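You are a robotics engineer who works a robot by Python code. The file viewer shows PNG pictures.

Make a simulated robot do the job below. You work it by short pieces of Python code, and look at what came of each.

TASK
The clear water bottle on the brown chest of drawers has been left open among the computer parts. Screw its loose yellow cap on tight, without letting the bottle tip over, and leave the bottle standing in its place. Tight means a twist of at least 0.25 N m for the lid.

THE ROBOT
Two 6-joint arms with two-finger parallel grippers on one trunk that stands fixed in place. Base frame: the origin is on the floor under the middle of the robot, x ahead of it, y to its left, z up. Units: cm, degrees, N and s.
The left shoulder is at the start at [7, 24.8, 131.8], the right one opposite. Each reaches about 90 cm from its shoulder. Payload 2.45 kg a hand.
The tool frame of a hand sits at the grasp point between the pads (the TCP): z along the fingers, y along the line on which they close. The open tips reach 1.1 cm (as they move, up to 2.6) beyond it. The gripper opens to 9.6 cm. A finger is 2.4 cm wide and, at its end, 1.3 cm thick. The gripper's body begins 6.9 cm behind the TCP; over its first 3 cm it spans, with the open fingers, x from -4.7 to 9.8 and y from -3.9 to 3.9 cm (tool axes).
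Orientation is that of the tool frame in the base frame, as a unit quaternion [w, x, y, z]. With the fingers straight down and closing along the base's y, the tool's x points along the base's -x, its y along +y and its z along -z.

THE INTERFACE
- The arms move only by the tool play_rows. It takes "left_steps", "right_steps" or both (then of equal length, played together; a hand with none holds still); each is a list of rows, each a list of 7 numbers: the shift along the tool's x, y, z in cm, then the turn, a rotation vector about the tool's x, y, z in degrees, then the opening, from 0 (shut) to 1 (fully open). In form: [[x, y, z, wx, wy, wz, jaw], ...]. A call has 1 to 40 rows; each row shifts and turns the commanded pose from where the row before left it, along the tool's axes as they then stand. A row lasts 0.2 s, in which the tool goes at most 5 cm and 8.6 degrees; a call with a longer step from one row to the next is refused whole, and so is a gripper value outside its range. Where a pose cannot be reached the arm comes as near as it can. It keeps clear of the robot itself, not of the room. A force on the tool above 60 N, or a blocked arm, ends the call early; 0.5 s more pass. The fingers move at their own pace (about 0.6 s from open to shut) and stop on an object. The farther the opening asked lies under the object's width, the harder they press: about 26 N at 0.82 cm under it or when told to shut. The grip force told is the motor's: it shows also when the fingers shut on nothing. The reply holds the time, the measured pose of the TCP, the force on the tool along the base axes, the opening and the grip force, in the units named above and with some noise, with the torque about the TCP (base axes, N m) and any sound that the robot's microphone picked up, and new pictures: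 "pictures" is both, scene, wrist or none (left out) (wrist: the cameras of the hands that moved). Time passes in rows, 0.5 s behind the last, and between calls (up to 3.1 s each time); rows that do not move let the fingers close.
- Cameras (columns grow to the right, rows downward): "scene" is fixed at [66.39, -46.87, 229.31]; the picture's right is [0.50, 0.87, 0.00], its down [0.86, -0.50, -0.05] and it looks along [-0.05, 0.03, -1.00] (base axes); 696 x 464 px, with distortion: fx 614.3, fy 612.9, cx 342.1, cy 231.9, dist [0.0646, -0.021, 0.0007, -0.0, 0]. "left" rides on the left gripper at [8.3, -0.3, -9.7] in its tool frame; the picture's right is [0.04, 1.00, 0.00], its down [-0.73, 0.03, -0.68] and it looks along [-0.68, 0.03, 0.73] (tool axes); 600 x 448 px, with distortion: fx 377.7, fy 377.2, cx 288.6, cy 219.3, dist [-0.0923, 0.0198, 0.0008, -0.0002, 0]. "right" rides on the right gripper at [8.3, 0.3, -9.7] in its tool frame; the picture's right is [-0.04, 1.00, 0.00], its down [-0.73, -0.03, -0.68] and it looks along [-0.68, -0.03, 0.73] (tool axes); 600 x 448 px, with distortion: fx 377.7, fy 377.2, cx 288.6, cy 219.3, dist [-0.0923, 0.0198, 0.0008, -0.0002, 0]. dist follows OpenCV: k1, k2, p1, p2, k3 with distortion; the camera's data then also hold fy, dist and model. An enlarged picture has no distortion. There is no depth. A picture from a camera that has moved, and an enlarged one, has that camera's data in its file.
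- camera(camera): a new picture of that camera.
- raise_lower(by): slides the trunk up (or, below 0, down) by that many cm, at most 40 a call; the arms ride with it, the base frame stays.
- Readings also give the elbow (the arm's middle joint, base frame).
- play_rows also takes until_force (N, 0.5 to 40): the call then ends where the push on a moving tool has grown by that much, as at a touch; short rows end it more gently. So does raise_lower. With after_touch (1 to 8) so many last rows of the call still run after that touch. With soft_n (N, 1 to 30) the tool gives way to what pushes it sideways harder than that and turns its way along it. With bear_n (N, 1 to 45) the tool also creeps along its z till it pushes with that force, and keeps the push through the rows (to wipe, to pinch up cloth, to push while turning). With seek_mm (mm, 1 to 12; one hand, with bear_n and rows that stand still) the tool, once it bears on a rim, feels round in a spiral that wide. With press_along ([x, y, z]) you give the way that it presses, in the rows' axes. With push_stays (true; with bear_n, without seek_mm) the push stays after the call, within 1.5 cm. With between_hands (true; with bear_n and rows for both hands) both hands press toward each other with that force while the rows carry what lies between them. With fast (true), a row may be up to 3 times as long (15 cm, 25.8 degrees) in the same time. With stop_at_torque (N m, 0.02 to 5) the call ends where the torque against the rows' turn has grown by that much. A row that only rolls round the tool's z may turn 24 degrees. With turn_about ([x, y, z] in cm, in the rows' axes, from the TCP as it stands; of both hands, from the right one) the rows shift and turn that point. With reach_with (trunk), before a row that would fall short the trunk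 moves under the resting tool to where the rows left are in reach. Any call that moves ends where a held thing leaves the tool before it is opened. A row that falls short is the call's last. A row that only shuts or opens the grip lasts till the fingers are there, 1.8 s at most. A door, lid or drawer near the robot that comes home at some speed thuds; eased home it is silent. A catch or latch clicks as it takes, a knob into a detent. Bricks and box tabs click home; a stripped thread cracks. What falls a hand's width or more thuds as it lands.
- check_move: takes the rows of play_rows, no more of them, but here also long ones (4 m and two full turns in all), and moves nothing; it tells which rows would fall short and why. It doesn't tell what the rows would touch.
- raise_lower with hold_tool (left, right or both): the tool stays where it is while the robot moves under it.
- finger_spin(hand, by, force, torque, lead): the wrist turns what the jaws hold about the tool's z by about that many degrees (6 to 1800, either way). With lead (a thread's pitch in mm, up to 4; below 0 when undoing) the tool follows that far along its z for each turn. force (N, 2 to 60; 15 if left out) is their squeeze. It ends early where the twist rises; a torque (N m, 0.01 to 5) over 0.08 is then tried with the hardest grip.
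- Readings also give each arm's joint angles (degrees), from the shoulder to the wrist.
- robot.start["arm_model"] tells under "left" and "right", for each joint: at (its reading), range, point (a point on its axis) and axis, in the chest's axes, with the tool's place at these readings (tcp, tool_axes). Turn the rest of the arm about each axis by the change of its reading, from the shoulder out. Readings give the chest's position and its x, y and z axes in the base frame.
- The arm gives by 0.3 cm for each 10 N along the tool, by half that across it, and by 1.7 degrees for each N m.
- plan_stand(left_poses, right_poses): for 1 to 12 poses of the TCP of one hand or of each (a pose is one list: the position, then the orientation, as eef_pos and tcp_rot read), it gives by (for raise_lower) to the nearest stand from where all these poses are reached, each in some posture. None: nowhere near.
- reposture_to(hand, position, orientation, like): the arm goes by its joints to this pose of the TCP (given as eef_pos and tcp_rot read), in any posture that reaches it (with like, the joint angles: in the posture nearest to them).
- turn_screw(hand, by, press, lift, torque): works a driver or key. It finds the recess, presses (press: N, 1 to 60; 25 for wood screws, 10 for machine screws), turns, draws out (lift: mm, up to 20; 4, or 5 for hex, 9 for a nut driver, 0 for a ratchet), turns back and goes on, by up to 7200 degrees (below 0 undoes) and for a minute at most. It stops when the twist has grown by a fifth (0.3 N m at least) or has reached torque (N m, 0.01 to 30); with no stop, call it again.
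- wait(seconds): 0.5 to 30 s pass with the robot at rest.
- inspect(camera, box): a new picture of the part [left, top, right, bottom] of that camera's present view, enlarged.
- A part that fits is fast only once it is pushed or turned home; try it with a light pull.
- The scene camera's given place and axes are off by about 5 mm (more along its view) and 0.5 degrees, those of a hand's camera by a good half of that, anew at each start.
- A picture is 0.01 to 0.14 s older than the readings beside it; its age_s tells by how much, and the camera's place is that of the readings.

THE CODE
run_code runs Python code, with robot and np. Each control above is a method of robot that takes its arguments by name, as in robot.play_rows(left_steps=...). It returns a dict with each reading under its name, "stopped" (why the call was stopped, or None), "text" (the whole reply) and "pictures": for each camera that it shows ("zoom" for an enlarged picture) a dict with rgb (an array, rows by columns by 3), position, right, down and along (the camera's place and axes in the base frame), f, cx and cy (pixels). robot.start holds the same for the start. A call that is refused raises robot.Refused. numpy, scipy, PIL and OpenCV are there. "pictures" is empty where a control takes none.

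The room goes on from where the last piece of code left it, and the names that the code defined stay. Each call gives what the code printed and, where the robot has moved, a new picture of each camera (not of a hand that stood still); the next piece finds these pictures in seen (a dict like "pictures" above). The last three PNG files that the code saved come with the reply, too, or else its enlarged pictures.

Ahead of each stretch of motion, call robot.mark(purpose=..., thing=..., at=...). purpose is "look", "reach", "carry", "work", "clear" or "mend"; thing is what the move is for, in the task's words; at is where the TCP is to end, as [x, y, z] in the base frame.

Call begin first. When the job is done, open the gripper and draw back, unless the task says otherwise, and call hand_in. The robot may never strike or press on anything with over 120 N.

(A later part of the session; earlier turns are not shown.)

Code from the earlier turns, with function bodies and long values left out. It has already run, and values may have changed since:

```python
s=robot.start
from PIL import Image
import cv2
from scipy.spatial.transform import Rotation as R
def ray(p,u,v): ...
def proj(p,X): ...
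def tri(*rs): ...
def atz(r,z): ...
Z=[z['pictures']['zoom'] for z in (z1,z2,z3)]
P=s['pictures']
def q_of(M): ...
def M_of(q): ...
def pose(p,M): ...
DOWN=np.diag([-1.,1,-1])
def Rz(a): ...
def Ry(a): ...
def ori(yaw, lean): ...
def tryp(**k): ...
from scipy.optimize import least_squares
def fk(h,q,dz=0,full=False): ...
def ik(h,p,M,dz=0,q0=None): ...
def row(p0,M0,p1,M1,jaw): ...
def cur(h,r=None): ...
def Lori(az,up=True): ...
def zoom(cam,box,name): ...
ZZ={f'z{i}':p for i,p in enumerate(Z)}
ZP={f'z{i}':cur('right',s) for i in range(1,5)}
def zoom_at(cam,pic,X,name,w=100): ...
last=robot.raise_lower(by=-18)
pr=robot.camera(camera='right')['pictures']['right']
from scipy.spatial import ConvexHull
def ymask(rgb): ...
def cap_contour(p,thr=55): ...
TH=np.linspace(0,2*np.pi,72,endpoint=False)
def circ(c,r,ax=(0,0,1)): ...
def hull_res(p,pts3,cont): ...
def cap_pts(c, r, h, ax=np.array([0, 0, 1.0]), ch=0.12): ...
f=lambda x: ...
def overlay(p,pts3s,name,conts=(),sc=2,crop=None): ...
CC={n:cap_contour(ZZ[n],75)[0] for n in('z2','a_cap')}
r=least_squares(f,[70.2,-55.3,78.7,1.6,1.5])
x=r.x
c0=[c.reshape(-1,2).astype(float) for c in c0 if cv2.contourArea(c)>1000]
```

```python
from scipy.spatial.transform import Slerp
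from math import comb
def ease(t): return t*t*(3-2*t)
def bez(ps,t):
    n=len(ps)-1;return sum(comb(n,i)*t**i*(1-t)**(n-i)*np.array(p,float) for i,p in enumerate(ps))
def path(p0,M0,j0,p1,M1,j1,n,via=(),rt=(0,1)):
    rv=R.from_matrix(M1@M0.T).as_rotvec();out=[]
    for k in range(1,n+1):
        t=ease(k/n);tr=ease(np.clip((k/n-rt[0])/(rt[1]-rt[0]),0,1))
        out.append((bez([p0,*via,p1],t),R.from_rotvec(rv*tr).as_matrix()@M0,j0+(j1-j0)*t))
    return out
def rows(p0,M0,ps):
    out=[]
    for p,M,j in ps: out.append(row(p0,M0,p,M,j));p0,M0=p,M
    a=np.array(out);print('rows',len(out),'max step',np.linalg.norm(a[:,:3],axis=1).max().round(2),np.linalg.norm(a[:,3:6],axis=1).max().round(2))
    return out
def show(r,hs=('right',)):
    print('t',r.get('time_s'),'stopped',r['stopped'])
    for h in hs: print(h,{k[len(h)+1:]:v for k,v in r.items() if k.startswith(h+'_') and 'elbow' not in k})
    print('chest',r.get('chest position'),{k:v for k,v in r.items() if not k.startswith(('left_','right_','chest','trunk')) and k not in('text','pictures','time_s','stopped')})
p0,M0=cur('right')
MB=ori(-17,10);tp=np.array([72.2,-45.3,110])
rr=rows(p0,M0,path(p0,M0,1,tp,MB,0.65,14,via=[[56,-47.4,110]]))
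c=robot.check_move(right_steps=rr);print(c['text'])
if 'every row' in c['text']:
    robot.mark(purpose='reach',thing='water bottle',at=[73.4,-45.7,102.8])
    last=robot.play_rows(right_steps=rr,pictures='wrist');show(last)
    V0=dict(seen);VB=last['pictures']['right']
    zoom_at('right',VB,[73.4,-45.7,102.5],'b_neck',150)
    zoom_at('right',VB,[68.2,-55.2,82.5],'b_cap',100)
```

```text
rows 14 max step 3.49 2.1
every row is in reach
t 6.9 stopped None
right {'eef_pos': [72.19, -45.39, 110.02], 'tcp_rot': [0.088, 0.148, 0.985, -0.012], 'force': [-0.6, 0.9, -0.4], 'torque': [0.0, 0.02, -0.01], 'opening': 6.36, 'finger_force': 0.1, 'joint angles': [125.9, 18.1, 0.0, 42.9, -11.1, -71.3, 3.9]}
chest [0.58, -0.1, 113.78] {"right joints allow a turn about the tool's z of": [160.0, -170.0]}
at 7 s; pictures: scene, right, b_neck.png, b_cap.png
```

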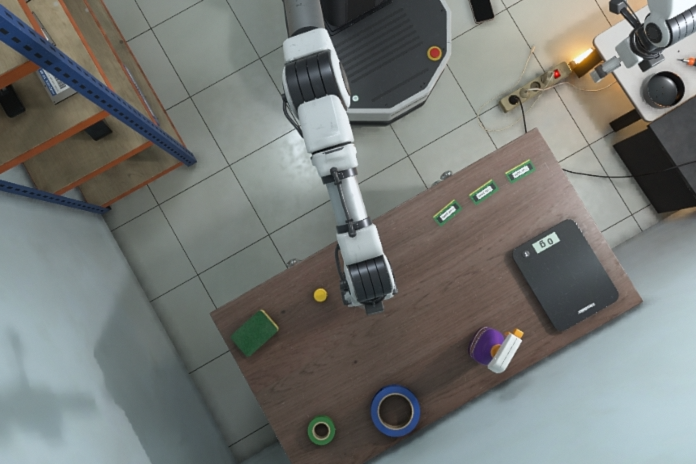

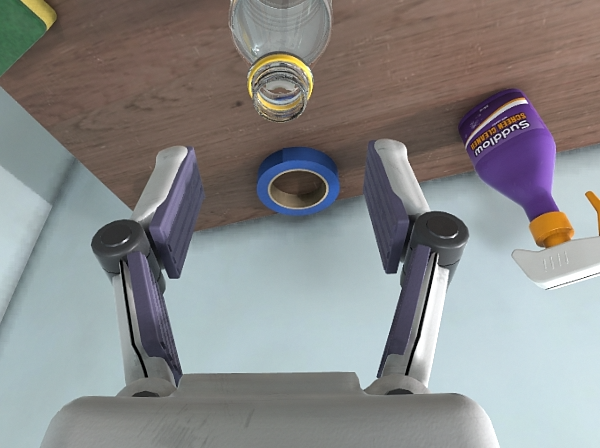

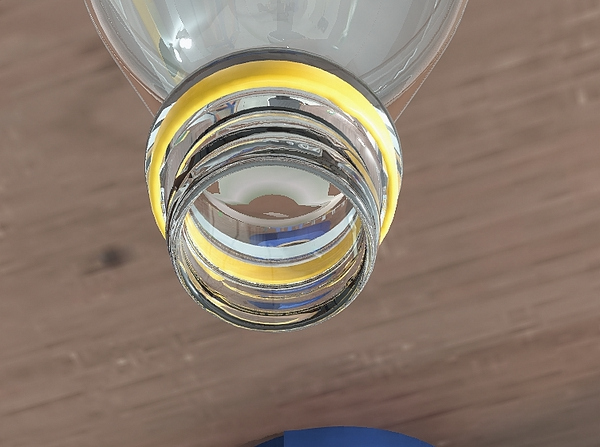

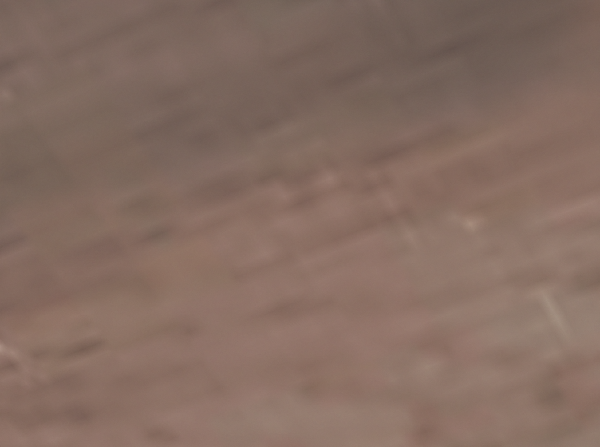

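```python
print('mouth',tri(ray(ZZ['b_neck'],272,243),ray(ZZ['z3'],303,303.5)))
def rect(p,z,x0=56,x1=108,y0=-82,y1=12,res=0.1):
    X,Y=np.meshgrid(np.arange(x0,x1,res),np.arange(y0,y1,res),indexing='ij')
    pts=np.stack([X.ravel(),Y.ravel(),np.full(X.size,z)],1)
    d=pts-p['position'];c=np.stack([d@p['right'],d@p['down'],d@p['along']],1);xn=c[:,0]/c[:,2];yn=c[:,1]/c[:,2]
    k1,k2,p1,p2,k3=p.get('dist',np.zeros(5));r2=xn**2+yn**2;g=1+k1*r2+k2*r2**2
    u=p['f']*(xn*g+2*p1*xn*yn+p2*(r2+2*xn**2))+p['cx'];v=p.get('fy',p['f'])*(yn*g+p1*(r2+2*yn**2)+2*p2*xn*yn)+p['cy']
    bad=(c[:,2]<1)|(r2>1.6);u[bad]=-9;v[bad]=-9
    return cv2.remap(p['rgb'],u.reshape(X.shape).astype(np.float32),v.reshape(X.shape).astype(np.float32),cv2.INTER_LINEAR)
VW={'r0':P['right'],'r1':V0['right'],'r2':VB,'sc':P['scene'],'l0':P['left'],'l1':V0['left']}
RC={k:rect(p,82) for k,p in VW.items()}
Image.fromarray(np.vstack([np.hstack([RC['r0'],RC['r1']]),np.hstack([RC['r2'],RC['sc']])])).save('rect.png')
```

```text
mouth (array([ 73.26, -46.05, 102.78]), [0.01, 0.01])
at 7 s; pictures: rect.png
```

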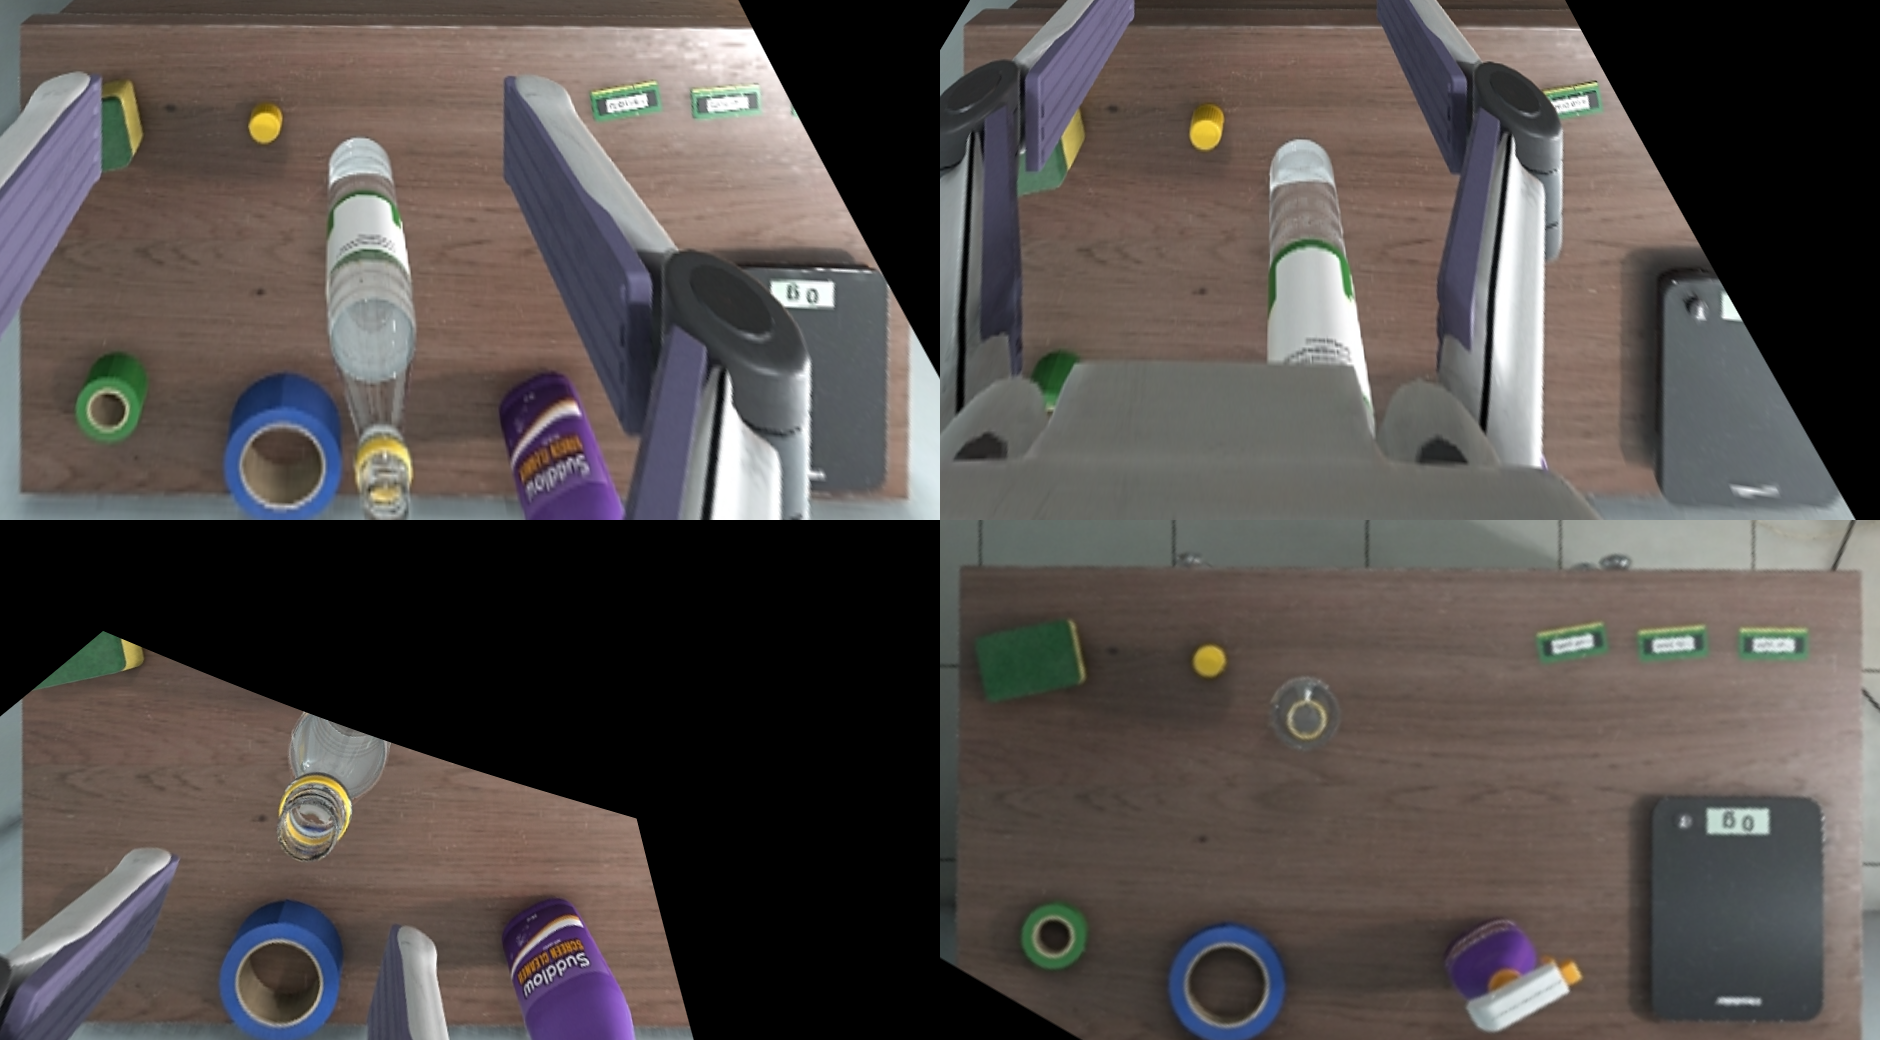

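```python
zoom('right',[70,135,270,285],'b_fl');zoom('right',[300,130,500,280],'b_fr')
def hp(im):
    g=cv2.cvtColor(im,cv2.COLOR_RGB2GRAY).astype(np.float32);return cv2.GaussianBlur(g,(0,0),1.3)-cv2.GaussianBlur(g,(0,0),6)
def wood(im):
    a=cv2.GaussianBlur(im,(0,0),1).astype(int);m=(a[...,0]>a[...,1]+4)&(a[...,0]>a[...,2]+6)&(a[...,0]-a[...,2]<70)&(a[...,0]>40)
    return cv2.erode(m.astype(np.uint8),np.ones((21,21),np.uint8))
HP={k:hp(v) for k,v in RC.items()};WM={k:wood(v) for k,v in RC.items()}
def match(a,b,off=(0,0),hw=22,sr=14,thr=.6):
    out=[]
    for i in range(hw+sr+30,520-hw-sr-30,22):
        for j in range(hw+sr+5,940-hw-sr-5,22):
            ii,jj=i+off[0],j+off[1]
            if not(WM[a][i-hw:i+hw+1,j-hw:j+hw+1].all() and WM[b][ii-hw:ii+hw+1,jj-hw:jj+hw+1].all()): continue
            c=cv2.matchTemplate(HP[b][ii-hw-sr:ii+hw+sr+1,jj-hw-sr:jj+hw+sr+1],HP[a][i-hw:i+hw+1,j-hw:j+hw+1],cv2.TM_CCOEFF_NORMED)
            u,v=np.unravel_index(c.argmax(),c.shape)
            if c.max()<thr or min(u,v)==0 or max(u,v)==2*sr: continue
            du=.5*(c[u-1,v]-c[u+1,v])/(c[u-1,v]-2*c[u,v]+c[u+1,v]);dv=.5*(c[u,v-1]-c[u,v+1])/(c[u,v-1]-2*c[u,v]+c[u,v+1])
            out.append((56+i*.1,-82+j*.1,56+(ii+u+du-sr)*.1,-82+(jj+v+dv-sr)*.1))
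    o=np.array(out).reshape(-1,4);print(a,b,len(o),np.median(o[:,2:]-o[:,:2],0).round(2) if len(o) else '',(o[:,2:]-o[:,:2]).std(0).round(2) if len(o) else '');return o
MT={(a,b):match(a,b,off) for a,b,off in (('r0','r1',(0,0)),('r0','r2',(5,0)),('r1','r2',(5,0)),('r0','sc',(25,3)),('r2','sc',(20,0)),('l0','l1',(0,0)),('l0','sc',(20,0)),('l0','r1',(0,0)))}
```

```text
r0 r1 81 [-0.05  0.22] [0.07 0.07]
r0 r2 46 [0.6  0.18] [0.03 0.06]
r1 r2 31 [ 0.66 -0.07] [0.06 0.09]
r0 sc 134 [2.51 0.32] [0.2  0.25]
r2 sc 76 [ 2.05 -0.  ] [0.08 0.19]
l0 l1 0  
l0 sc 15 [2.57 0.68] [0.04 0.04]
l0 r1 0
at 7 s; pictures: b_fl.png, b_fr.png
```

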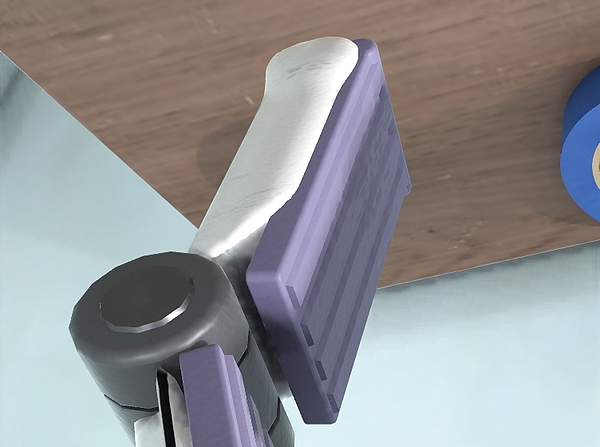

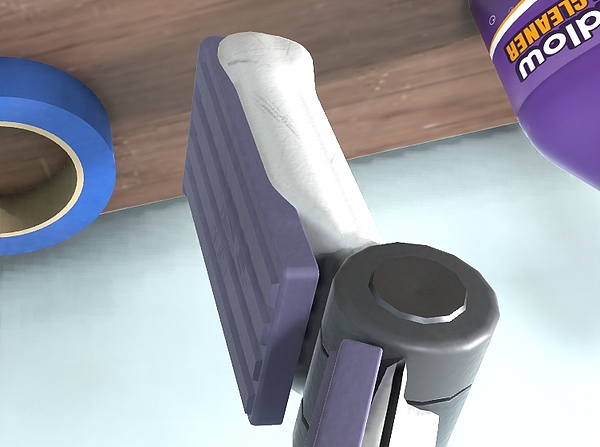

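```python
def to_tool(p,pose_):
    t,M=pose_;q=dict(p);q['position']=M.T@(p['position']-t)
    for k in('right','down','along'): q[k]=M.T@p[k]
    return q
FL=to_tool(ZZ['b_fl'],ZP['b_fl']);FR=to_tool(ZZ['b_fr'],ZP['b_fr']);print(FL['position'],FR['position'],to_tool(VB,cur('right'))['position'],to_tool(P['right'],cur('right',s))['position'])
PC=[(FL,-1,[(376,41),(412,191),(277,272),(336,424)]),(FR,1,[(201,39),(183,193),(285,270),(250,425)])]
for p,sg,uv in PC:
    for u,v in uv:
        o,d=ray(p,u,v);print(sg,(o+d*(sg*3.18-o[1])/d[1]).round(2))
def adj(p,e): # e: shift (cm) and turn (deg) in the camera's own axes
    C=np.stack([p['right'],p['down'],p['along']],1);q=dict(p);q['position']=p['position']+C@e[:3]
    C2=C@R.from_rotvec(e[3:6],degrees=True).as_matrix();q['right'],q['down'],q['along']=C2.T;return q
def rays(p,uv):
    K=np.array([[p['f'],0,p['cx']],[0,p.get('fy',p['f']),p['cy']],[0,0,1]])
    n=cv2.undistortPoints(np.array(uv,float).reshape(-1,1,2),K,np.array(p.get('dist',np.zeros(5)),float)).reshape(-1,2)
    return n[:,:1]*p['right']+n[:,1:]*p['down']+p['along']
def onz(p,uv,z):
    d=rays(p,uv);return p['position']+d*((z-p['position'][2])/d[:,2:])
UV={k:(proj(VW[k[0]],np.c_[m[:,:2],np.full(len(m),82)]),proj(VW[k[1]],np.c_[m[:,2:],np.full(len(m),82)])) for k,m in MT.items() if len(m)}
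names=list(VW)
def unpack(x):
    E={'r':x[1:7],'l':x[7:13],'s':x[13:19]}
    return x[0],E,{n:adj(adj(VW[n],E[n[0]]),x[23+6*i:29+6*i]) for i,n in enumerate(names)}
def res(x):
    z,E,W=unpack(x);o=[]
    for (a,b),(ua,ub) in UV.items(): o.append(((onz(W[a],ua,z)-onz(W[b],ub,z))[:,:2]/[.08,.2]).ravel())
    hw,zt,zr,hy=x[19:23]
    for p,sg,uv in PC: o.append(((proj(adj(p,E['r']),[[hw,sg*hy,zt],[-hw,sg*hy,zt],[hw,sg*hy,zr],[-hw,sg*hy,zr]])-uv)/4).ravel())
    o+=[[(hy-3.18)/.04,(hw-1.15)/.1],E['r']/.3,E['l']/.3,E['s']/[.5,.5,1,.5,.5,.5],(x[23:].reshape(-1,6)/[.04,.04,.04,.08,.08,.08]).ravel()]
    return np.concatenate(o)
x0=np.r_[82,np.zeros(18),1.15,2,-2,3.18,np.zeros(36)]
rb=least_squares(res,x0,loss='soft_l1',f_scale=2);zt,E,W_=unpack(rb.x)
sd=np.sqrt(np.diag(np.linalg.inv(rb.jac.T@rb.jac)))
print(zt,{k:v.round(2) for k,v in E.items()},rb.x[19:23].round(2),sd[:7].round(2));print(rb.x[23:].reshape(-1,6).round(2))
print('mouth',tri(ray(adj(ZZ['b_neck'],E['r']),272,243),ray(adj(ZZ['z3'],E['r']),303,303.5)),tri(ray(adj(ZZ['b_neck'],E['r']),272,243),ray(adj(ZZ['z3'],E['r']),303,303.5),ray(adj(ZZ['z0'],E['s']),431,245)))
f=lambda x:np.concatenate([hull_res(adj(ZZ[n],E['r']),cap_pts(x[:3],x[3],x[4]),CC[n]) for n in CC])
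CC={n:cap_contour(ZZ[n],60)[0] for n in('z2','a_cap')}
r=least_squares(f,[68.2,-55.3,81.7,1.6,1.5]);print(r.x.round(2),r.fun.std(),atz(ray(adj(ZZ['z0'],E['s']),147,240),82.6))
```

```text
[ 8.05607915  0.36596727 -9.82937723] [ 8.05607915  0.36596727 -9.82937723] [ 8.05607915  0.36596727 -9.82937723] [ 8.23        0.11047976 -9.76024048]
-1 [ 1.25 -3.18  1.39]
-1 [-1.05 -3.18  1.36]
-1 [ 1.58 -3.18 -2.93]
-1 [-0.59 -3.18 -2.9 ]
1 [0.35 3.18 2.84]
1 [-2.25  3.18  2.8 ]
1 [ 0.72  3.18 -2.07]
1 [-1.72  3.18 -2.02]
81.89843553208345 {'r': array([ 0.2 , -0.  , -0.16, -0.34, -0.07, -0.11]), 'l': array([ 0.21,  0.15,  0.14, -0.16,  0.36, -0.28]), 's': array([-0.4 , -0.03,  0.29,  0.51, -0.26, -0.2 ])} [ 1.16  1.43 -2.61  3.18] [0.31 0.03 0.19 0.2  0.07 0.11 0.1 ]
[[ 0.03  0.02  0.01 -0.06  0.06 -0.02]
 [-0.03 -0.01 -0.01  0.   -0.07  0.07]
 [-0.01 -0.01 -0.    0.02 -0.01 -0.04]
 [-0.   -0.    0.    0.01 -0.01 -0.  ]
 [ 0.    0.    0.   -0.01  0.02 -0.02]
 [ 0.    0.    0.    0.    0.    0.  ]]
mouth (array([ 73.14, -45.86, 103.18]), [0.03, 0.03]) (array([ 73.15, -45.83, 103.18]), [0.02, 0.06, 0.06])
[ 68.13 -55.14  82.19   1.55   1.22] 3.190545287053899 [ 68.51736563 -55.23403252  82.6       ]
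at 7 s; pictures: none, as the robot has not moved
```

```python
for k,p in VW.items(): print(k,p['position'],p['right'],p['down'],p['along'])
print(ZZ['a_cap']['position'],seen['right']['position'])
print(cur('right'))
# neck profile overlay: (depth under mouth, radius)
mo=np.array([73.15,-45.85,103.18])
prof=[(0,1.245),(1.2,1.55),(1.6,1.55),(1.7,1.65)]
for n in('b_neck','z3'): overlay(adj(ZZ[n],E['r']),[circ(mo-[0,0,d],r_) for d,r_ in prof],'o_'+n,sc=3,crop=[130,30,420,350])
overlay(adj(ZZ['z1'],E['r']),[circ(mo-[0,0,d],r_) for d,r_ in [(2.5,1.3),(7,3.1),(11,3.1),(15,3.1),(21.2,3.0)]],'o_z1',sc=2,crop=[160,40,420,420])
```

```text
r0 [ 33.45 -49.24 127.37] [4.120e-02 9.992e-01 5.000e-04] [ 0.7352 -0.0307  0.6771] [ 0.6766 -0.0276 -0.7358]
r1 [ 33.49 -49.   109.39] [0.0394 0.9992 0.001 ] [ 0.7349 -0.0296  0.6774] [ 0.6769 -0.026  -0.7356]
r2 [ 63.05 -42.22 118.27] [0.3301 0.9439 0.0109] [ 0.5663 -0.2073  0.7977] [ 0.7552 -0.2571 -0.603 ]
sc [ 66.39 -46.87 229.31] [0.5007 0.8656 0.    ] [ 0.8644 -0.5    -0.0525] [-0.0454  0.0263 -0.9986]
l0 [ 48.01  24.41 127.05] [-0.0392  0.9992  0.0017] [0.7339 0.0277 0.6787] [ 0.6781  0.0279 -0.7344]
l1 [ 48.01  24.57 109.17] [-0.0403  0.9992  0.0021] [0.7343 0.0282 0.6783] [ 0.6777  0.0289 -0.7348]
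[ 33.49 -49.   109.39] [ 63.05 -42.22 118.27]
(array([ 72.19, -45.39, 110.02]), array([[-0.94070501,  0.29366701,  0.16980511],
       [ 0.28944308,  0.95590475, -0.04968716],
       [-0.17690899,  0.00240796, -0.98422427]]))
at 7 s; pictures: o_b_neck.png, o_z3.png, o_z1.png
```

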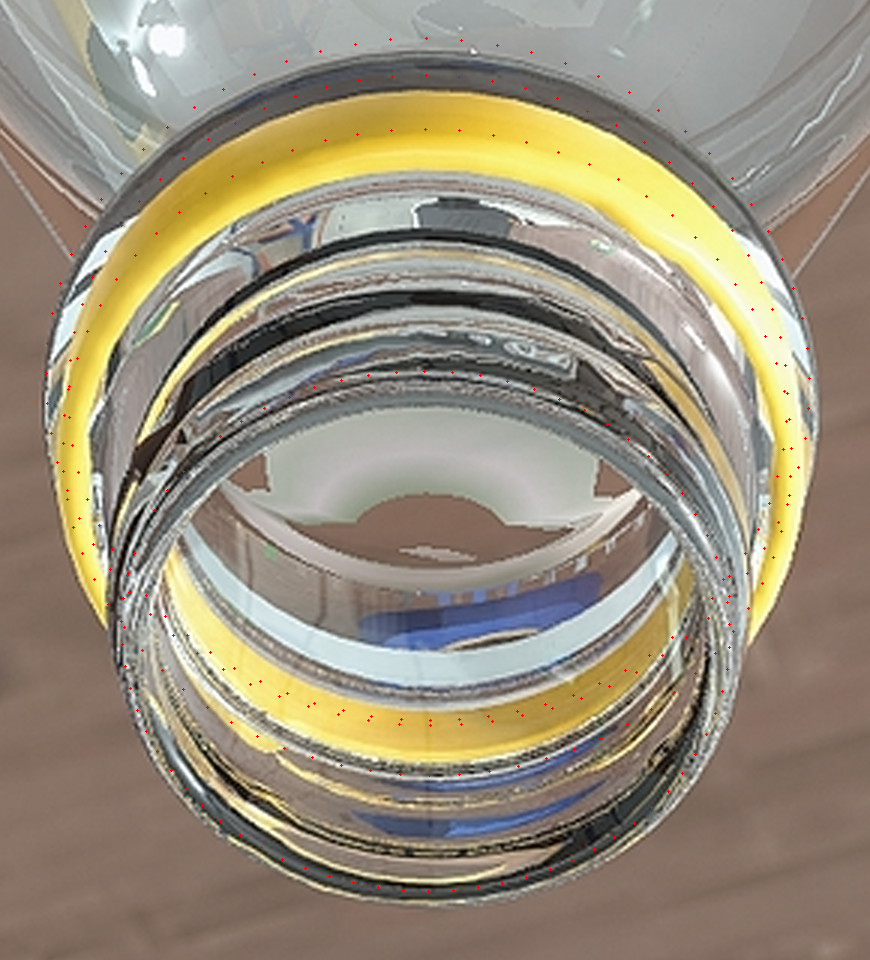

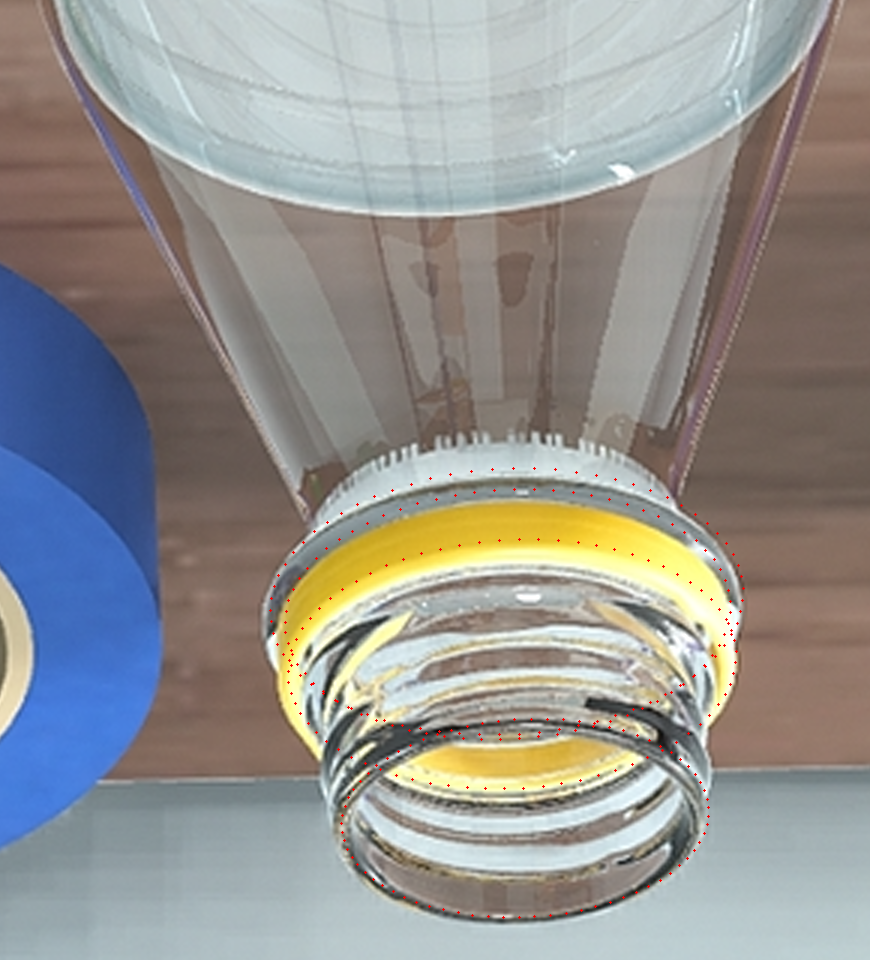

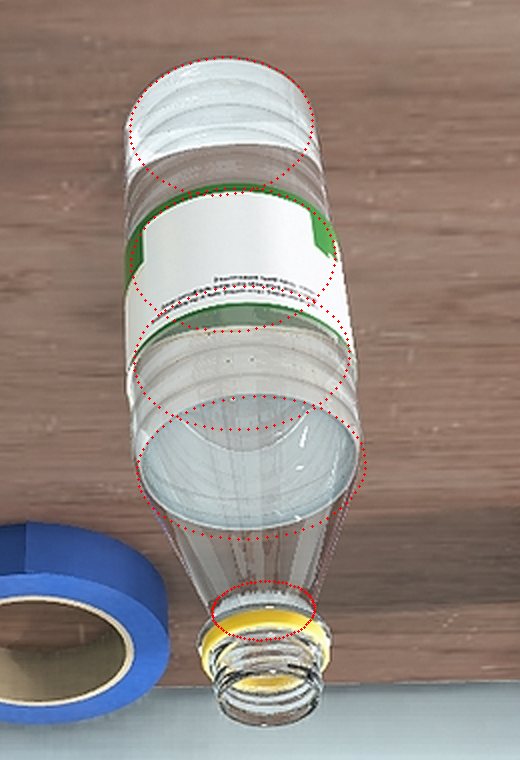

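```python
POSE={'r0':cur('right',s),'l0':cur('left',s),'r1':(np.array([41.54,-49.35,99.58]),DOWN),'l1':(np.array([56.28,24.85,99.39]),M_of([-0.001,0,1,0.001])),'r2':cur('right')}
ZP['a_cap']=POSE['r1']
def camM(p): return np.stack([p['right'],p['down'],p['along']],1)
NOM={'r':(np.array([8.3,.3,-9.7]),R.from_matrix([POSE[k][1].T@camM(VW[k]) for k in('r0','r1','r2')]).mean().as_matrix()),
     'l':(np.array([8.3,-.3,-9.7]),R.from_matrix([POSE[k][1].T@camM(VW[k]) for k in('l0','l1')]).mean().as_matrix())}
def mount(p,ps,h='r'):
    q=dict(p);t,M=ps;q['position']=t+M@NOM[h][0];q['right'],q['down'],q['along']=(M@NOM[h][1]).T;return q
I0=(np.zeros(3),np.eye(3))
VWraw=dict(VW)
for k in POSE: VW[k]=mount(VWraw[k],POSE[k],k[0])
PC=[(mount(ZZ['b_fl'],I0),-1,PC[0][2]),(mount(ZZ['b_fr'],I0),1,PC[1][2])]
def res(x):
    z,E,W=unpack(x);o=[]
    for (a,b),(ua,ub) in UV.items(): o.append(((onz(W[a],ua,z)-onz(W[b],ub,z))[:,:2]/[.08,.2]).ravel())
    hw,zt,zr,hy=x[19:23]
    for p,sg,uv in PC: o.append(((proj(adj(p,E['r']),[[hw,sg*hy,zt],[-hw,sg*hy,zt],[hw,sg*hy,zr],[-hw,sg*hy,zr]])-uv)/4).ravel())
    o+=[[(hy-3.25)/.1,(hw-1.15)/.1],E['r']/.3,E['l']/.3,E['s']/[.5,.5,1,.5,.5,.5],(x[23:].reshape(-1,6)/[.06,.06,.06,.08,.08,.08]).ravel()]
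    return np.concatenate(o)
rb=least_squares(res,x0,loss='soft_l1',f_scale=2);zt,E,W_=unpack(rb.x)
sd=np.sqrt(np.diag(np.linalg.inv(rb.jac.T@rb.jac)))
print(zt,{k:v.round(2) for k,v in E.items()},rb.x[19:23].round(2),sd[:7].round(2),sd[19:23].round(2));print(rb.x[23:].reshape(-1,6).round(2))
def cam(n,ps=None,h='r'): return adj(mount(ZZ[n],ZP[n] if ps is None else ps,h),E[h])
print(cam('b_neck',I0)['position'])
print('mouth',tri(ray(cam('b_neck'),272,243),ray(cam('z3'),303,303.5)),tri(ray(cam('b_neck'),272,243),ray(cam('z3'),303,303.5),ray(adj(ZZ['z0'],E['s']),431,245)))
f=lambda x:np.concatenate([hull_res(cam(n),cap_pts(x[:3],x[3],x[4]),CC[n]) for n in CC])
r=least_squares(f,[68.2,-55.3,81.7,1.6,1.5]);print(r.x.round(2),r.fun.std(),atz(ray(adj(ZZ['z0'],E['s']),147,240),82.6))
```

```text
81.83788619588441 {'r': array([ 0.29,  0.06, -0.12, -0.27, -0.1 , -0.08]), 'l': array([ 0.2 ,  0.04,  0.15, -0.06,  0.36, -0.18]), 's': array([-0.25,  0.05,  0.72,  0.61, -0.3 , -0.13])} [ 1.19  1.83 -2.32  3.25] [0.32 0.04 0.21 0.22 0.07 0.12 0.1 ] [0.03 0.35 0.3  0.06]
[[-0.02 -0.05 -0.    0.   -0.03  0.07]
 [ 0.01  0.04  0.    0.   -0.    0.01]
 [ 0.01  0.01 -0.01 -0.04  0.02 -0.07]
 [-0.    0.    0.    0.01 -0.01 -0.  ]
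 [ 0.01  0.    0.01 -0.    0.02 -0.01]
 [ 0.    0.    0.    0.    0.    0.  ]]
[ 8.31972372  0.59544442 -9.82959949]
mouth (array([ 72.68, -45.65, 103.43]), [0.01, 0.01]) (array([ 72.95, -45.67, 103.21]), [0.11, 0.07, 0.07])
[ 68.47 -55.12  81.66   1.56   1.24] 1.3430073193739935 [ 68.34185115 -55.08654098  82.6       ]
at 7 s; pictures: none, as the robot has not moved
```

```python
p0,M0=cur('right')
FLG=np.array([72.8,-45.67,101.7]);GB=FLG-1.3*MB[:,2]
ps=path(p0,MB,0.65,GB,MB,0.5,8);ps+=[(GB,MB,0.36),(GB,MB,0.0)]
robot.mark(purpose='reach',thing='water bottle',at=GB.round(1).tolist())
last=robot.play_rows(right_steps=rows(p0,MB,ps),pictures='wrist');show(last);print(GB)
CMD={'right':(GB,MB),'left':(np.array([56.3,24.8,99.4]),DOWN)}
zoom_at('right',last['pictures']['right'],FLG+[0,0,.8],'c_neck',240);ZP['c_neck']=CMD['right']
```

```text
rows 10 max step 1.3 0.0
t 9.8 stopped None
right {'eef_pos': [72.53, -45.45, 102.93], 'tcp_rot': [0.086, 0.146, 0.985, -0.009], 'force': [0.4, 0.0, 0.5], 'mean force': [-0.07, -0.02, -0.23], 'torque': [0.06, 0.06, 0.05], 'opening': 2.74, 'finger_force': 26.1, 'joint angles': [121.8, 18.8, 0.0, 47.6, -10.6, -63.0, 4.0]}
chest [0.59, -0.1, 113.77] {"right joints allow a turn about the tool's z of": [160.0, -170.0]}
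[ 72.58412125 -45.60399924 102.98025008]
at 10 s; pictures: scene, right, c_neck.png
```

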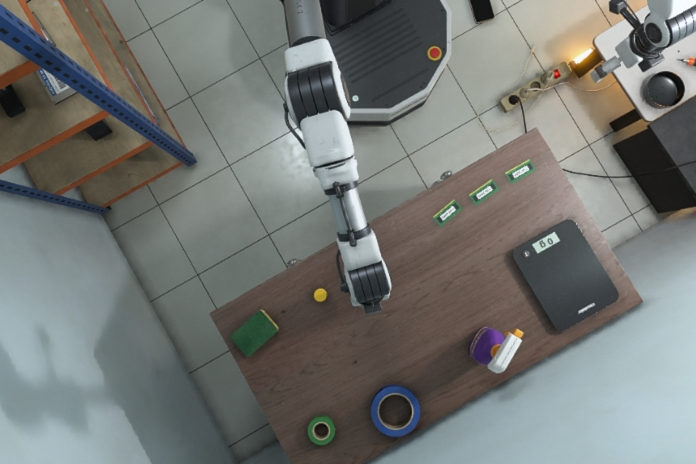

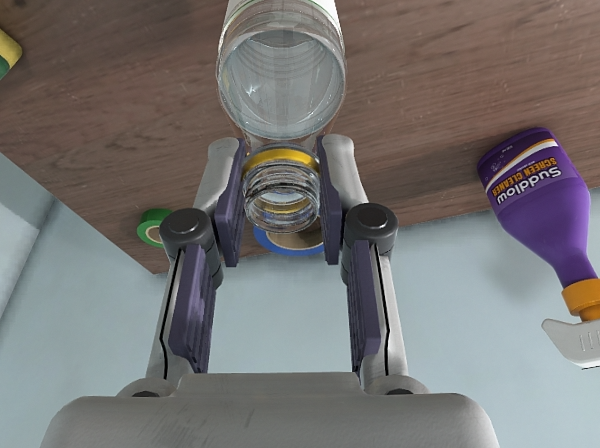

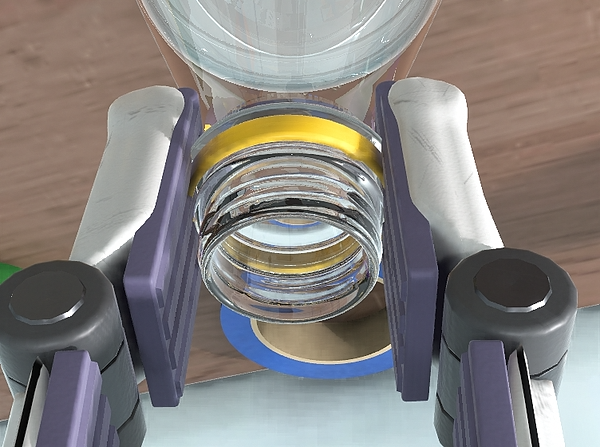

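```python
PC2=[(-1,[(197,89),(153,276),(178,407)]),(1,[(376,83),(411,268),(402,401)])]
cN=mount(ZZ['c_neck'],I0);bN=mount(ZZ['b_neck'],I0)
dT=MB.T@(GB-POSE['r2'][0]);upT=MB.T@np.array([0,0,1.])
RIMb=np.array([(170,245),(375,243),(271,154),(272,330),(198,303),(347,303)],float)
RIMc=np.array([(200,262),(379,268),(288,323),(225,305),(352,307)],float)
def res2(x):
    o=[res(x[:59])];e=x[1:7];hw,zt,zr,hy=x[19:23];dzz=x[59];hy2=hy-3.18+1.37+x[60]
    for sg,uv in PC2: o.append(((proj(adj(cN,e),[[hw,sg*hy2,zt+dzz],[hw,sg*hy2,zr+dzz],[-hw,sg*hy2,zr+dzz]])-uv)/3).ravel())
    o.append([x[60]/.04])
    m=x[61:64];rm=x[64]
    o.append(hull_res(adj(bN,e),circ(m+dT+x[65:68],rm,upT),RIMb)/1.5);o.append(hull_res(adj(cN,e),circ(m,rm,upT),RIMc)/1.5);o.append(x[65:68]/[.04,.15,.04]);o.append([m[1]/.03])
    return np.concatenate(o)
r2=least_squares(res2,np.r_[rb.x,.5,0,0,0,-.3,1.25,0,0,0],loss='soft_l1',f_scale=2);zt,E,W_=unpack(r2.x[:59])
sd=np.sqrt(np.diag(np.linalg.inv(r2.jac.T@r2.jac)))
print(zt,{k:v.round(2) for k,v in E.items()},r2.x[19:23].round(2),r2.x[59:].round(2),sd[59:].round(2),r2.fun[-28:].round(1))
print(cam('b_neck',I0)['position'],'mouth',GB+MB@r2.x[61:64])
p=adj(zoom('scene',[400,150,550,250],'s_ram'),E['s'])
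overlay(p,[circ([60.8,-14,zt],3.15)],'o_ram',sc=1)
```

```text
81.83471662990054 {'r': array([ 0.29,  0.04, -0.14, -0.26, -0.08, -0.09]), 'l': array([ 0.21,  0.02,  0.14, -0.04,  0.36, -0.18]), 's': array([-0.25,  0.06,  0.72,  0.63, -0.31, -0.15])} [ 1.19  1.88 -2.29  3.27] [ 0.46  0.01 -0.32  0.   -0.14  1.25 -0.   -0.06  0.  ] [0.04 0.03 0.16 0.02 0.28 0.01 0.04 0.02 0.04] [-2.9 -0.1  0.5 -0.   1.1  0.   2.9 -0.3 -1.3  0.2 -0.4  0.2  0.3 -0.4
 -0.  -0.  -0.1  0.4 -0.2  0.3  0.3  0.2 -0.3 -0.  -0.1 -0.4  0.   0.1]
[ 8.35026156  0.59196198 -9.83313053] mouth [ 72.86346822 -45.6856119  103.17610641]
at 10 s; pictures: s_ram.png, o_ram.png
```

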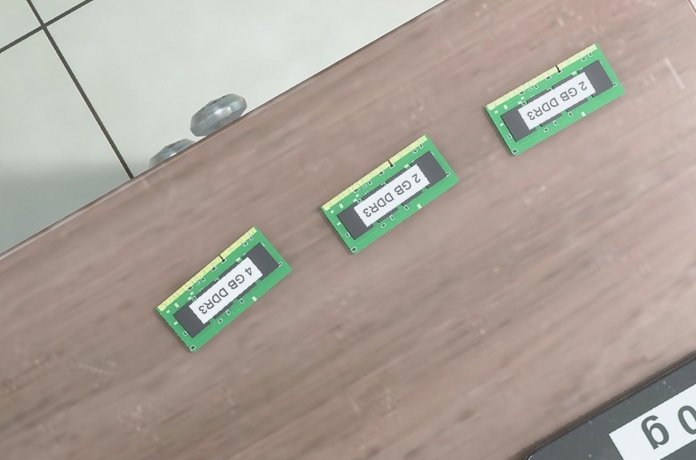

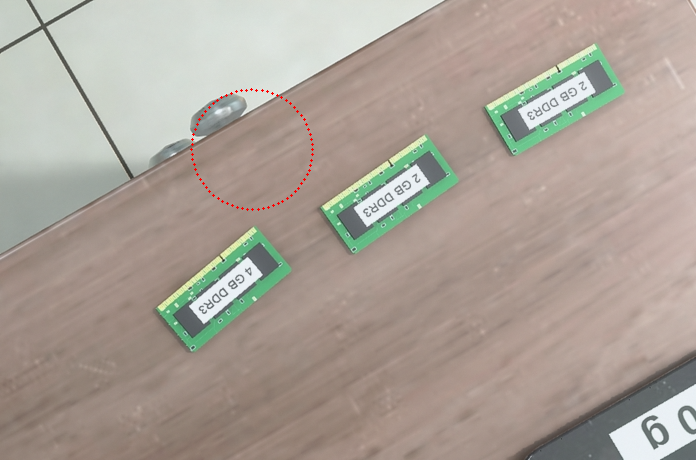

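```python
MOUTH_T=r2.x[61:64].copy();MO0=GB+MB@MOUTH_T;TZ=zt
H=np.array([61.1,-14.0])
G1=GB+np.r_[H-MO0[:2],1.5]
n=24
pr_=path(GB,MB,0,G1,MB,0,n,via=[GB+[0,0,4],GB+[-2,2,4],np.r_[G1[0],-30,GB[2]+3]])
ML=Lori(-90);LZ=MO0[2]-10.3;L1=np.array([H[0],H[1]+7.5,LZ])
pl_=path(CMD['left'][0],DOWN,1,L1,ML,1,n,via=[[H[0],8,LZ+1]])
rr=rows(GB,MB,pr_);rl=rows(*CMD['left'],pl_)
q=s['left_joint angles']
for k,(p,M,j) in enumerate(pl_):
    q,e=ik('left',p,M,-18,q)
    if k%3==2: print(k,p.round(1),q,e,(pr_[k][0]-GB).round(1))
c=robot.check_move(right_steps=rr,left_steps=rl);print(c['text'])
if 'short' not in c['text']:
    robot.mark(purpose='carry',thing='water bottle',at=(G1-[0,0,1.5]).round(1).tolist())
    last=robot.play_rows(right_steps=rr,left_steps=rl,pictures='wrist');show(last,('left','right'))
    CMD['right']=(G1,MB);CMD['left']=(L1,ML);print(G1,L1)
```

```text
rows 24 max step 2.97 0.0
rows 24 max step 2.03 7.48
2 [56.7 23.4 98.9] [ 1.387e+02 -5.000e-01  0.000e+00  9.520e+01  4.700e+00 -4.640e+01
 -1.000e-01] 0.0 [-0.   0.   0.6]
5 [57.7 19.6 97.8] [132.8  -1.3   0.   86.8  15.3 -56.7   2.1] 0.0 [-0.4  0.4  2. ]
8 [58.9 14.4 96.4] [124.8  -1.9   0.   76.9  28.9 -68.4   8.1] 0.0 [-1.7  2.2  3. ]
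11 [59.9  8.6 95. ] [116.5  -2.7   0.   69.5  45.4 -77.1  16.1] 0.0 [-4.4  6.6  3.3]
14 [60.6  2.9 94. ] [109.9  -4.5   0.   67.4  64.  -81.5  22.7] 0.0 [-7.9 13.8  3. ]
17 [61.  -1.9 93.3] [105.5  -7.5   0.   69.3  82.2 -83.7  26.3] 0.0 [-10.6  22.1   2.4]
20 [61.1 -5.2 93. ] [103.1 -10.8   0.   72.   96.2 -85.5  28.1] 0.0 [-11.7  29.    1.8]
23 [61.1 -6.5 92.9] [102.3 -12.3   0.   73.1 101.8 -86.4  28.8] 0.0 [-11.8  31.7   1.5]
right hand would fall short: row 23, 24 (row 23: the arm would meet the robot's body; short by 0.9 cm and 0.0 degrees; the last pose is in reach with the trunk moved by -10.0 cm; with reach_with the robot looks for a place from which the rows are in reach)
at 10 s; pictures: scene
```

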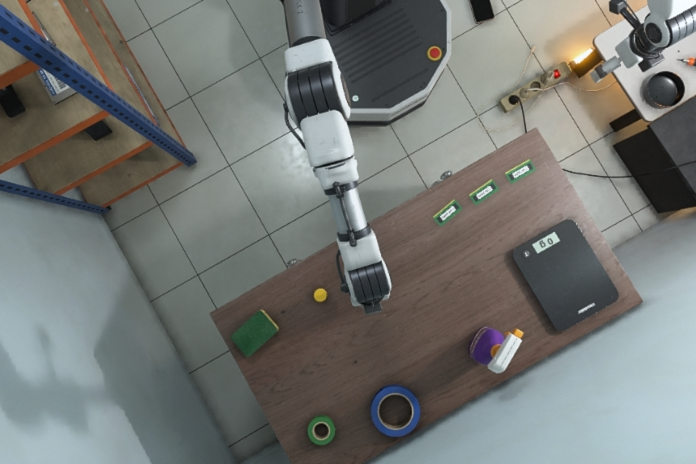

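```python
def chk(pr=None,pl=None):
    k={}
    if pr is not None: k['right_steps']=[row(*CMD['right'],pr[0],pr[1],0)]
    if pl is not None: k['left_steps']=[row(*CMD['left'],pl[0],pl[1],1)]
    return robot.check_move(**k)['text'][:230]
print('R alone',ik('right',G1,MB,-18),chk((G1,MB)))
print('L alone',chk(None,(L1,ML)))
L2=np.array([61.1,-14,LZ])
print('L final',ik('left',L2,ML,-18,q),chk(None,(L2,ML)))
for yaw in (0,15,30,45):
    M=ori(yaw,10);print('R yaw',yaw,ik('right',G1,M,-18),chk((G1,M)),'|',chk((G1,M),(L2,ML)))
for y in (-12,-13,-14,-15):
    pv=np.array([61.1,y,105]);print('R vert',y,ik('right',pv,DOWN,-18),chk((pv,DOWN)),'|',chk((pv,DOWN),(np.array([61.1,y,LZ]),ML)))
```

```text
R alone (array([143.9, -17.3,   0. ,  90.4,  13.2, -44. ,  19.6]), 0.0) right hand would fall short: row 1 (row 1: the arm would meet the robot's body; short by 1.5 cm and 0.0 degrees; the last pose is in reach with the trunk moved by -10.0 cm; with reach_with the robot looks for a place from which th
L alone every row is in reach
L final (array([100.6, -20.1,   0. ,  67. , 108.7, -82.3,  32.3]), 0.0) every row is in reach
R yaw 0 (array([144.1, -15.9,   0. ,  91.4,  16.3, -42.8,  -0.6]), 0.0) right hand would fall short: row 1 (row 1: the arm would meet the robot's body; short by 0.6 cm and 0.0 degrees; the last pose is in reach with the trunk moved by -5.0 cm; with reach_with the robot looks for a place from which the | right hand would fall short: row 1 (row 1: the arm would meet the robot's body; short by 0.5 cm and 0.0 degrees; the last pose is in reach with the trunk moved by -5.0 cm; with reach_with the robot looks for a place from which the
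R yaw 15 (array([144. , -14.6,   0. ,  91.6,  18.8, -42.9, -18.1]), 0.0) every row is in reach | every row is in reach
R yaw 30 (array([143.5, -13.2,   0. ,  91.1,  20.6, -44.1, -35.2]), 0.0) every row is in reach | every row is in reach
R yaw 45 (array([142.8, -11.9,   0. ,  89.9,  21.7, -46.1, -51.4]), 0.0) every row is in reach | every row is in reach
R vert -12 (array([139.1, -16.2,   0. ,  79.6,  14.2, -59.1,   3.4]), 0.0) right hand would fall short: row 1 (row 1: the arm would meet the robot's body; short by 0.5 cm and 0.0 degrees; the last pose is in reach with the trunk moved by -10.0 cm; with reach_with the robot looks for a place from which th | right hand would fall short: row 1 (row 1: the arm would meet the robot's body; short by 0.5 cm and 0.0 degrees; the last pose is in reach with the trunk moved by -10.0 cm; with reach_with the robot looks for a place from which th
R vert -13 (array([139.2, -15. ,   0. ,  80.2,  13.2, -58.7,   2.9]), 0.0) every row is in reach | every row is in reach
R vert -14 (array([139.3, -13.8,   0. ,  80.8,  12.3, -58.3,   2.6]), 0.0) every row is in reach | every row is in reach
R vert -15 (array([139.4, -12.6,   0. ,  81.3,  11.3, -57.9,   2.2]), 0.0) every row is in reach | every row is in reach
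at 10 s; pictures: scene
```

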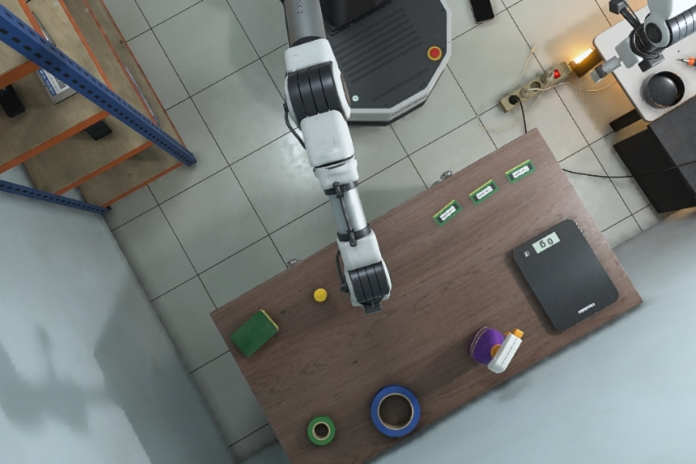

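```python
H=np.array([61.0,-15.0]);MH=ori(20,10)
G1=np.r_[H,MO0[2]+1.5]-MH@MOUTH_T
pr_=path(GB,MB,0,G1,MH,0,n,via=[GB+[0,0,4],GB+[-2,2,4],np.r_[G1[0],-30,GB[2]+3]],rt=(.15,1))
L1=np.array([H[0],H[1]+7.5,LZ])
pl_=path(CMD['left'][0],DOWN,1,L1,ML,1,n,via=[[H[0],8,LZ+1]])
rr=rows(GB,MB,pr_);rl=rows(*CMD['left'],pl_)
c=robot.check_move(right_steps=rr,left_steps=rl);print(c['text'])
if 'short' not in c['text']:
    robot.mark(purpose='carry',thing='water bottle',at=(G1-[0,0,1.5]).round(1).tolist())
    last=robot.play_rows(right_steps=rr,left_steps=rl,pictures='wrist');show(last,('left','right'))
    CMD['right']=(G1,MH);CMD['left']=(L1,ML);print(G1,L1)
    zoom('right',[164,100,404,280],'d_neck')
```

```text
rows 24 max step 2.88 2.72
rows 24 max step 2.09 7.48
every row is in reach
t 15.6 stopped None
left {'eef_pos': [60.99, -7.52, 92.99], 'tcp_rot': [0.501, 0.5, -0.499, 0.5], 'force': [0.1, -0.5, 0.6], 'torque': [-0.01, -0.01, 0.01], 'opening': 9.6, 'finger_force': 0.0, 'joint angles': [103.3, -13.8, 0.0, 74.7, 103.3, -86.6, 27.9]}
right {'eef_pos': [60.51, -14.93, 104.46], 'tcp_rot': [0.084, -0.172, 0.981, 0.017], 'force': [0.2, 0.7, -3.8], 'torque': [0.01, 0.0, -0.01], 'opening': 2.74, 'finger_force': 26.0, 'joint angles': [145.1, -12.8, 0.0, 93.7, 19.1, -42.2, -24.9]}
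chest [0.63, 0.0, 113.8] {"left joints allow a turn about the tool's z of": [200.0, -140.0], "right joints allow a turn about the tool's z of": [190.0, -140.0]}
[ 60.72778786 -15.10293644 104.48025008] [61.         -7.5        92.87610641]
at 16 s; pictures: scene, right, left, d_neck.png
```

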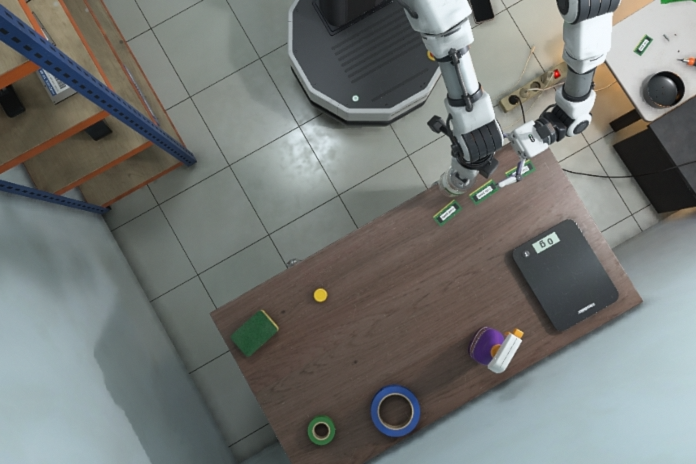

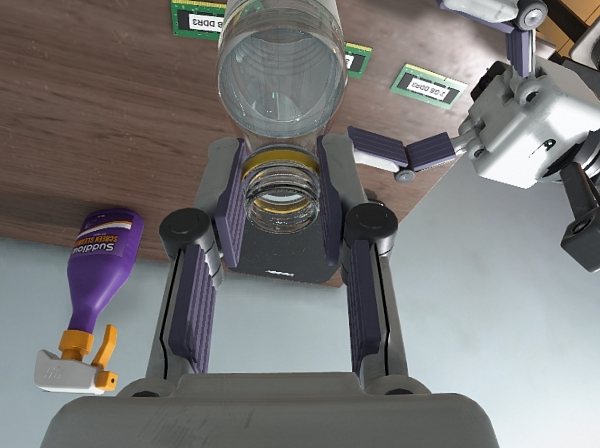

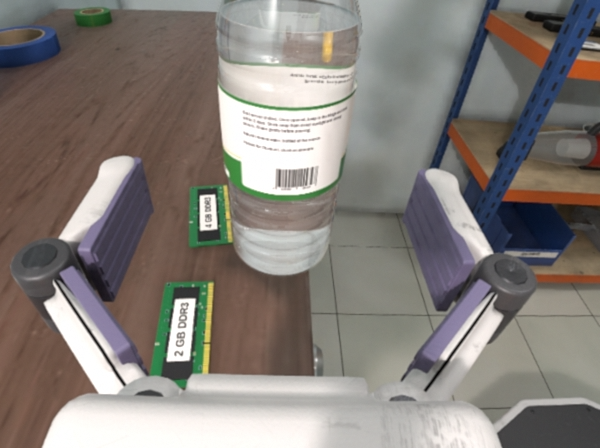

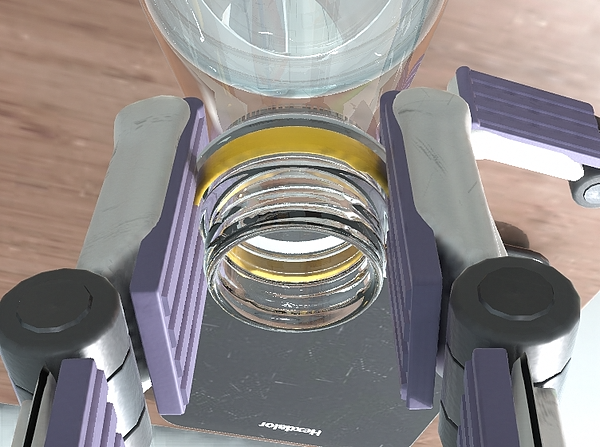

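```python
VL=last['pictures']['left']
zoom('left',[0,140,240,320],'e_fl');zoom('left',[340,150,580,330],'e_fr');zoom('left',[95,0,485,291],'e_bot')
```

```text
at 16 s; pictures: e_fl.png, e_fr.png, e_bot.png
```

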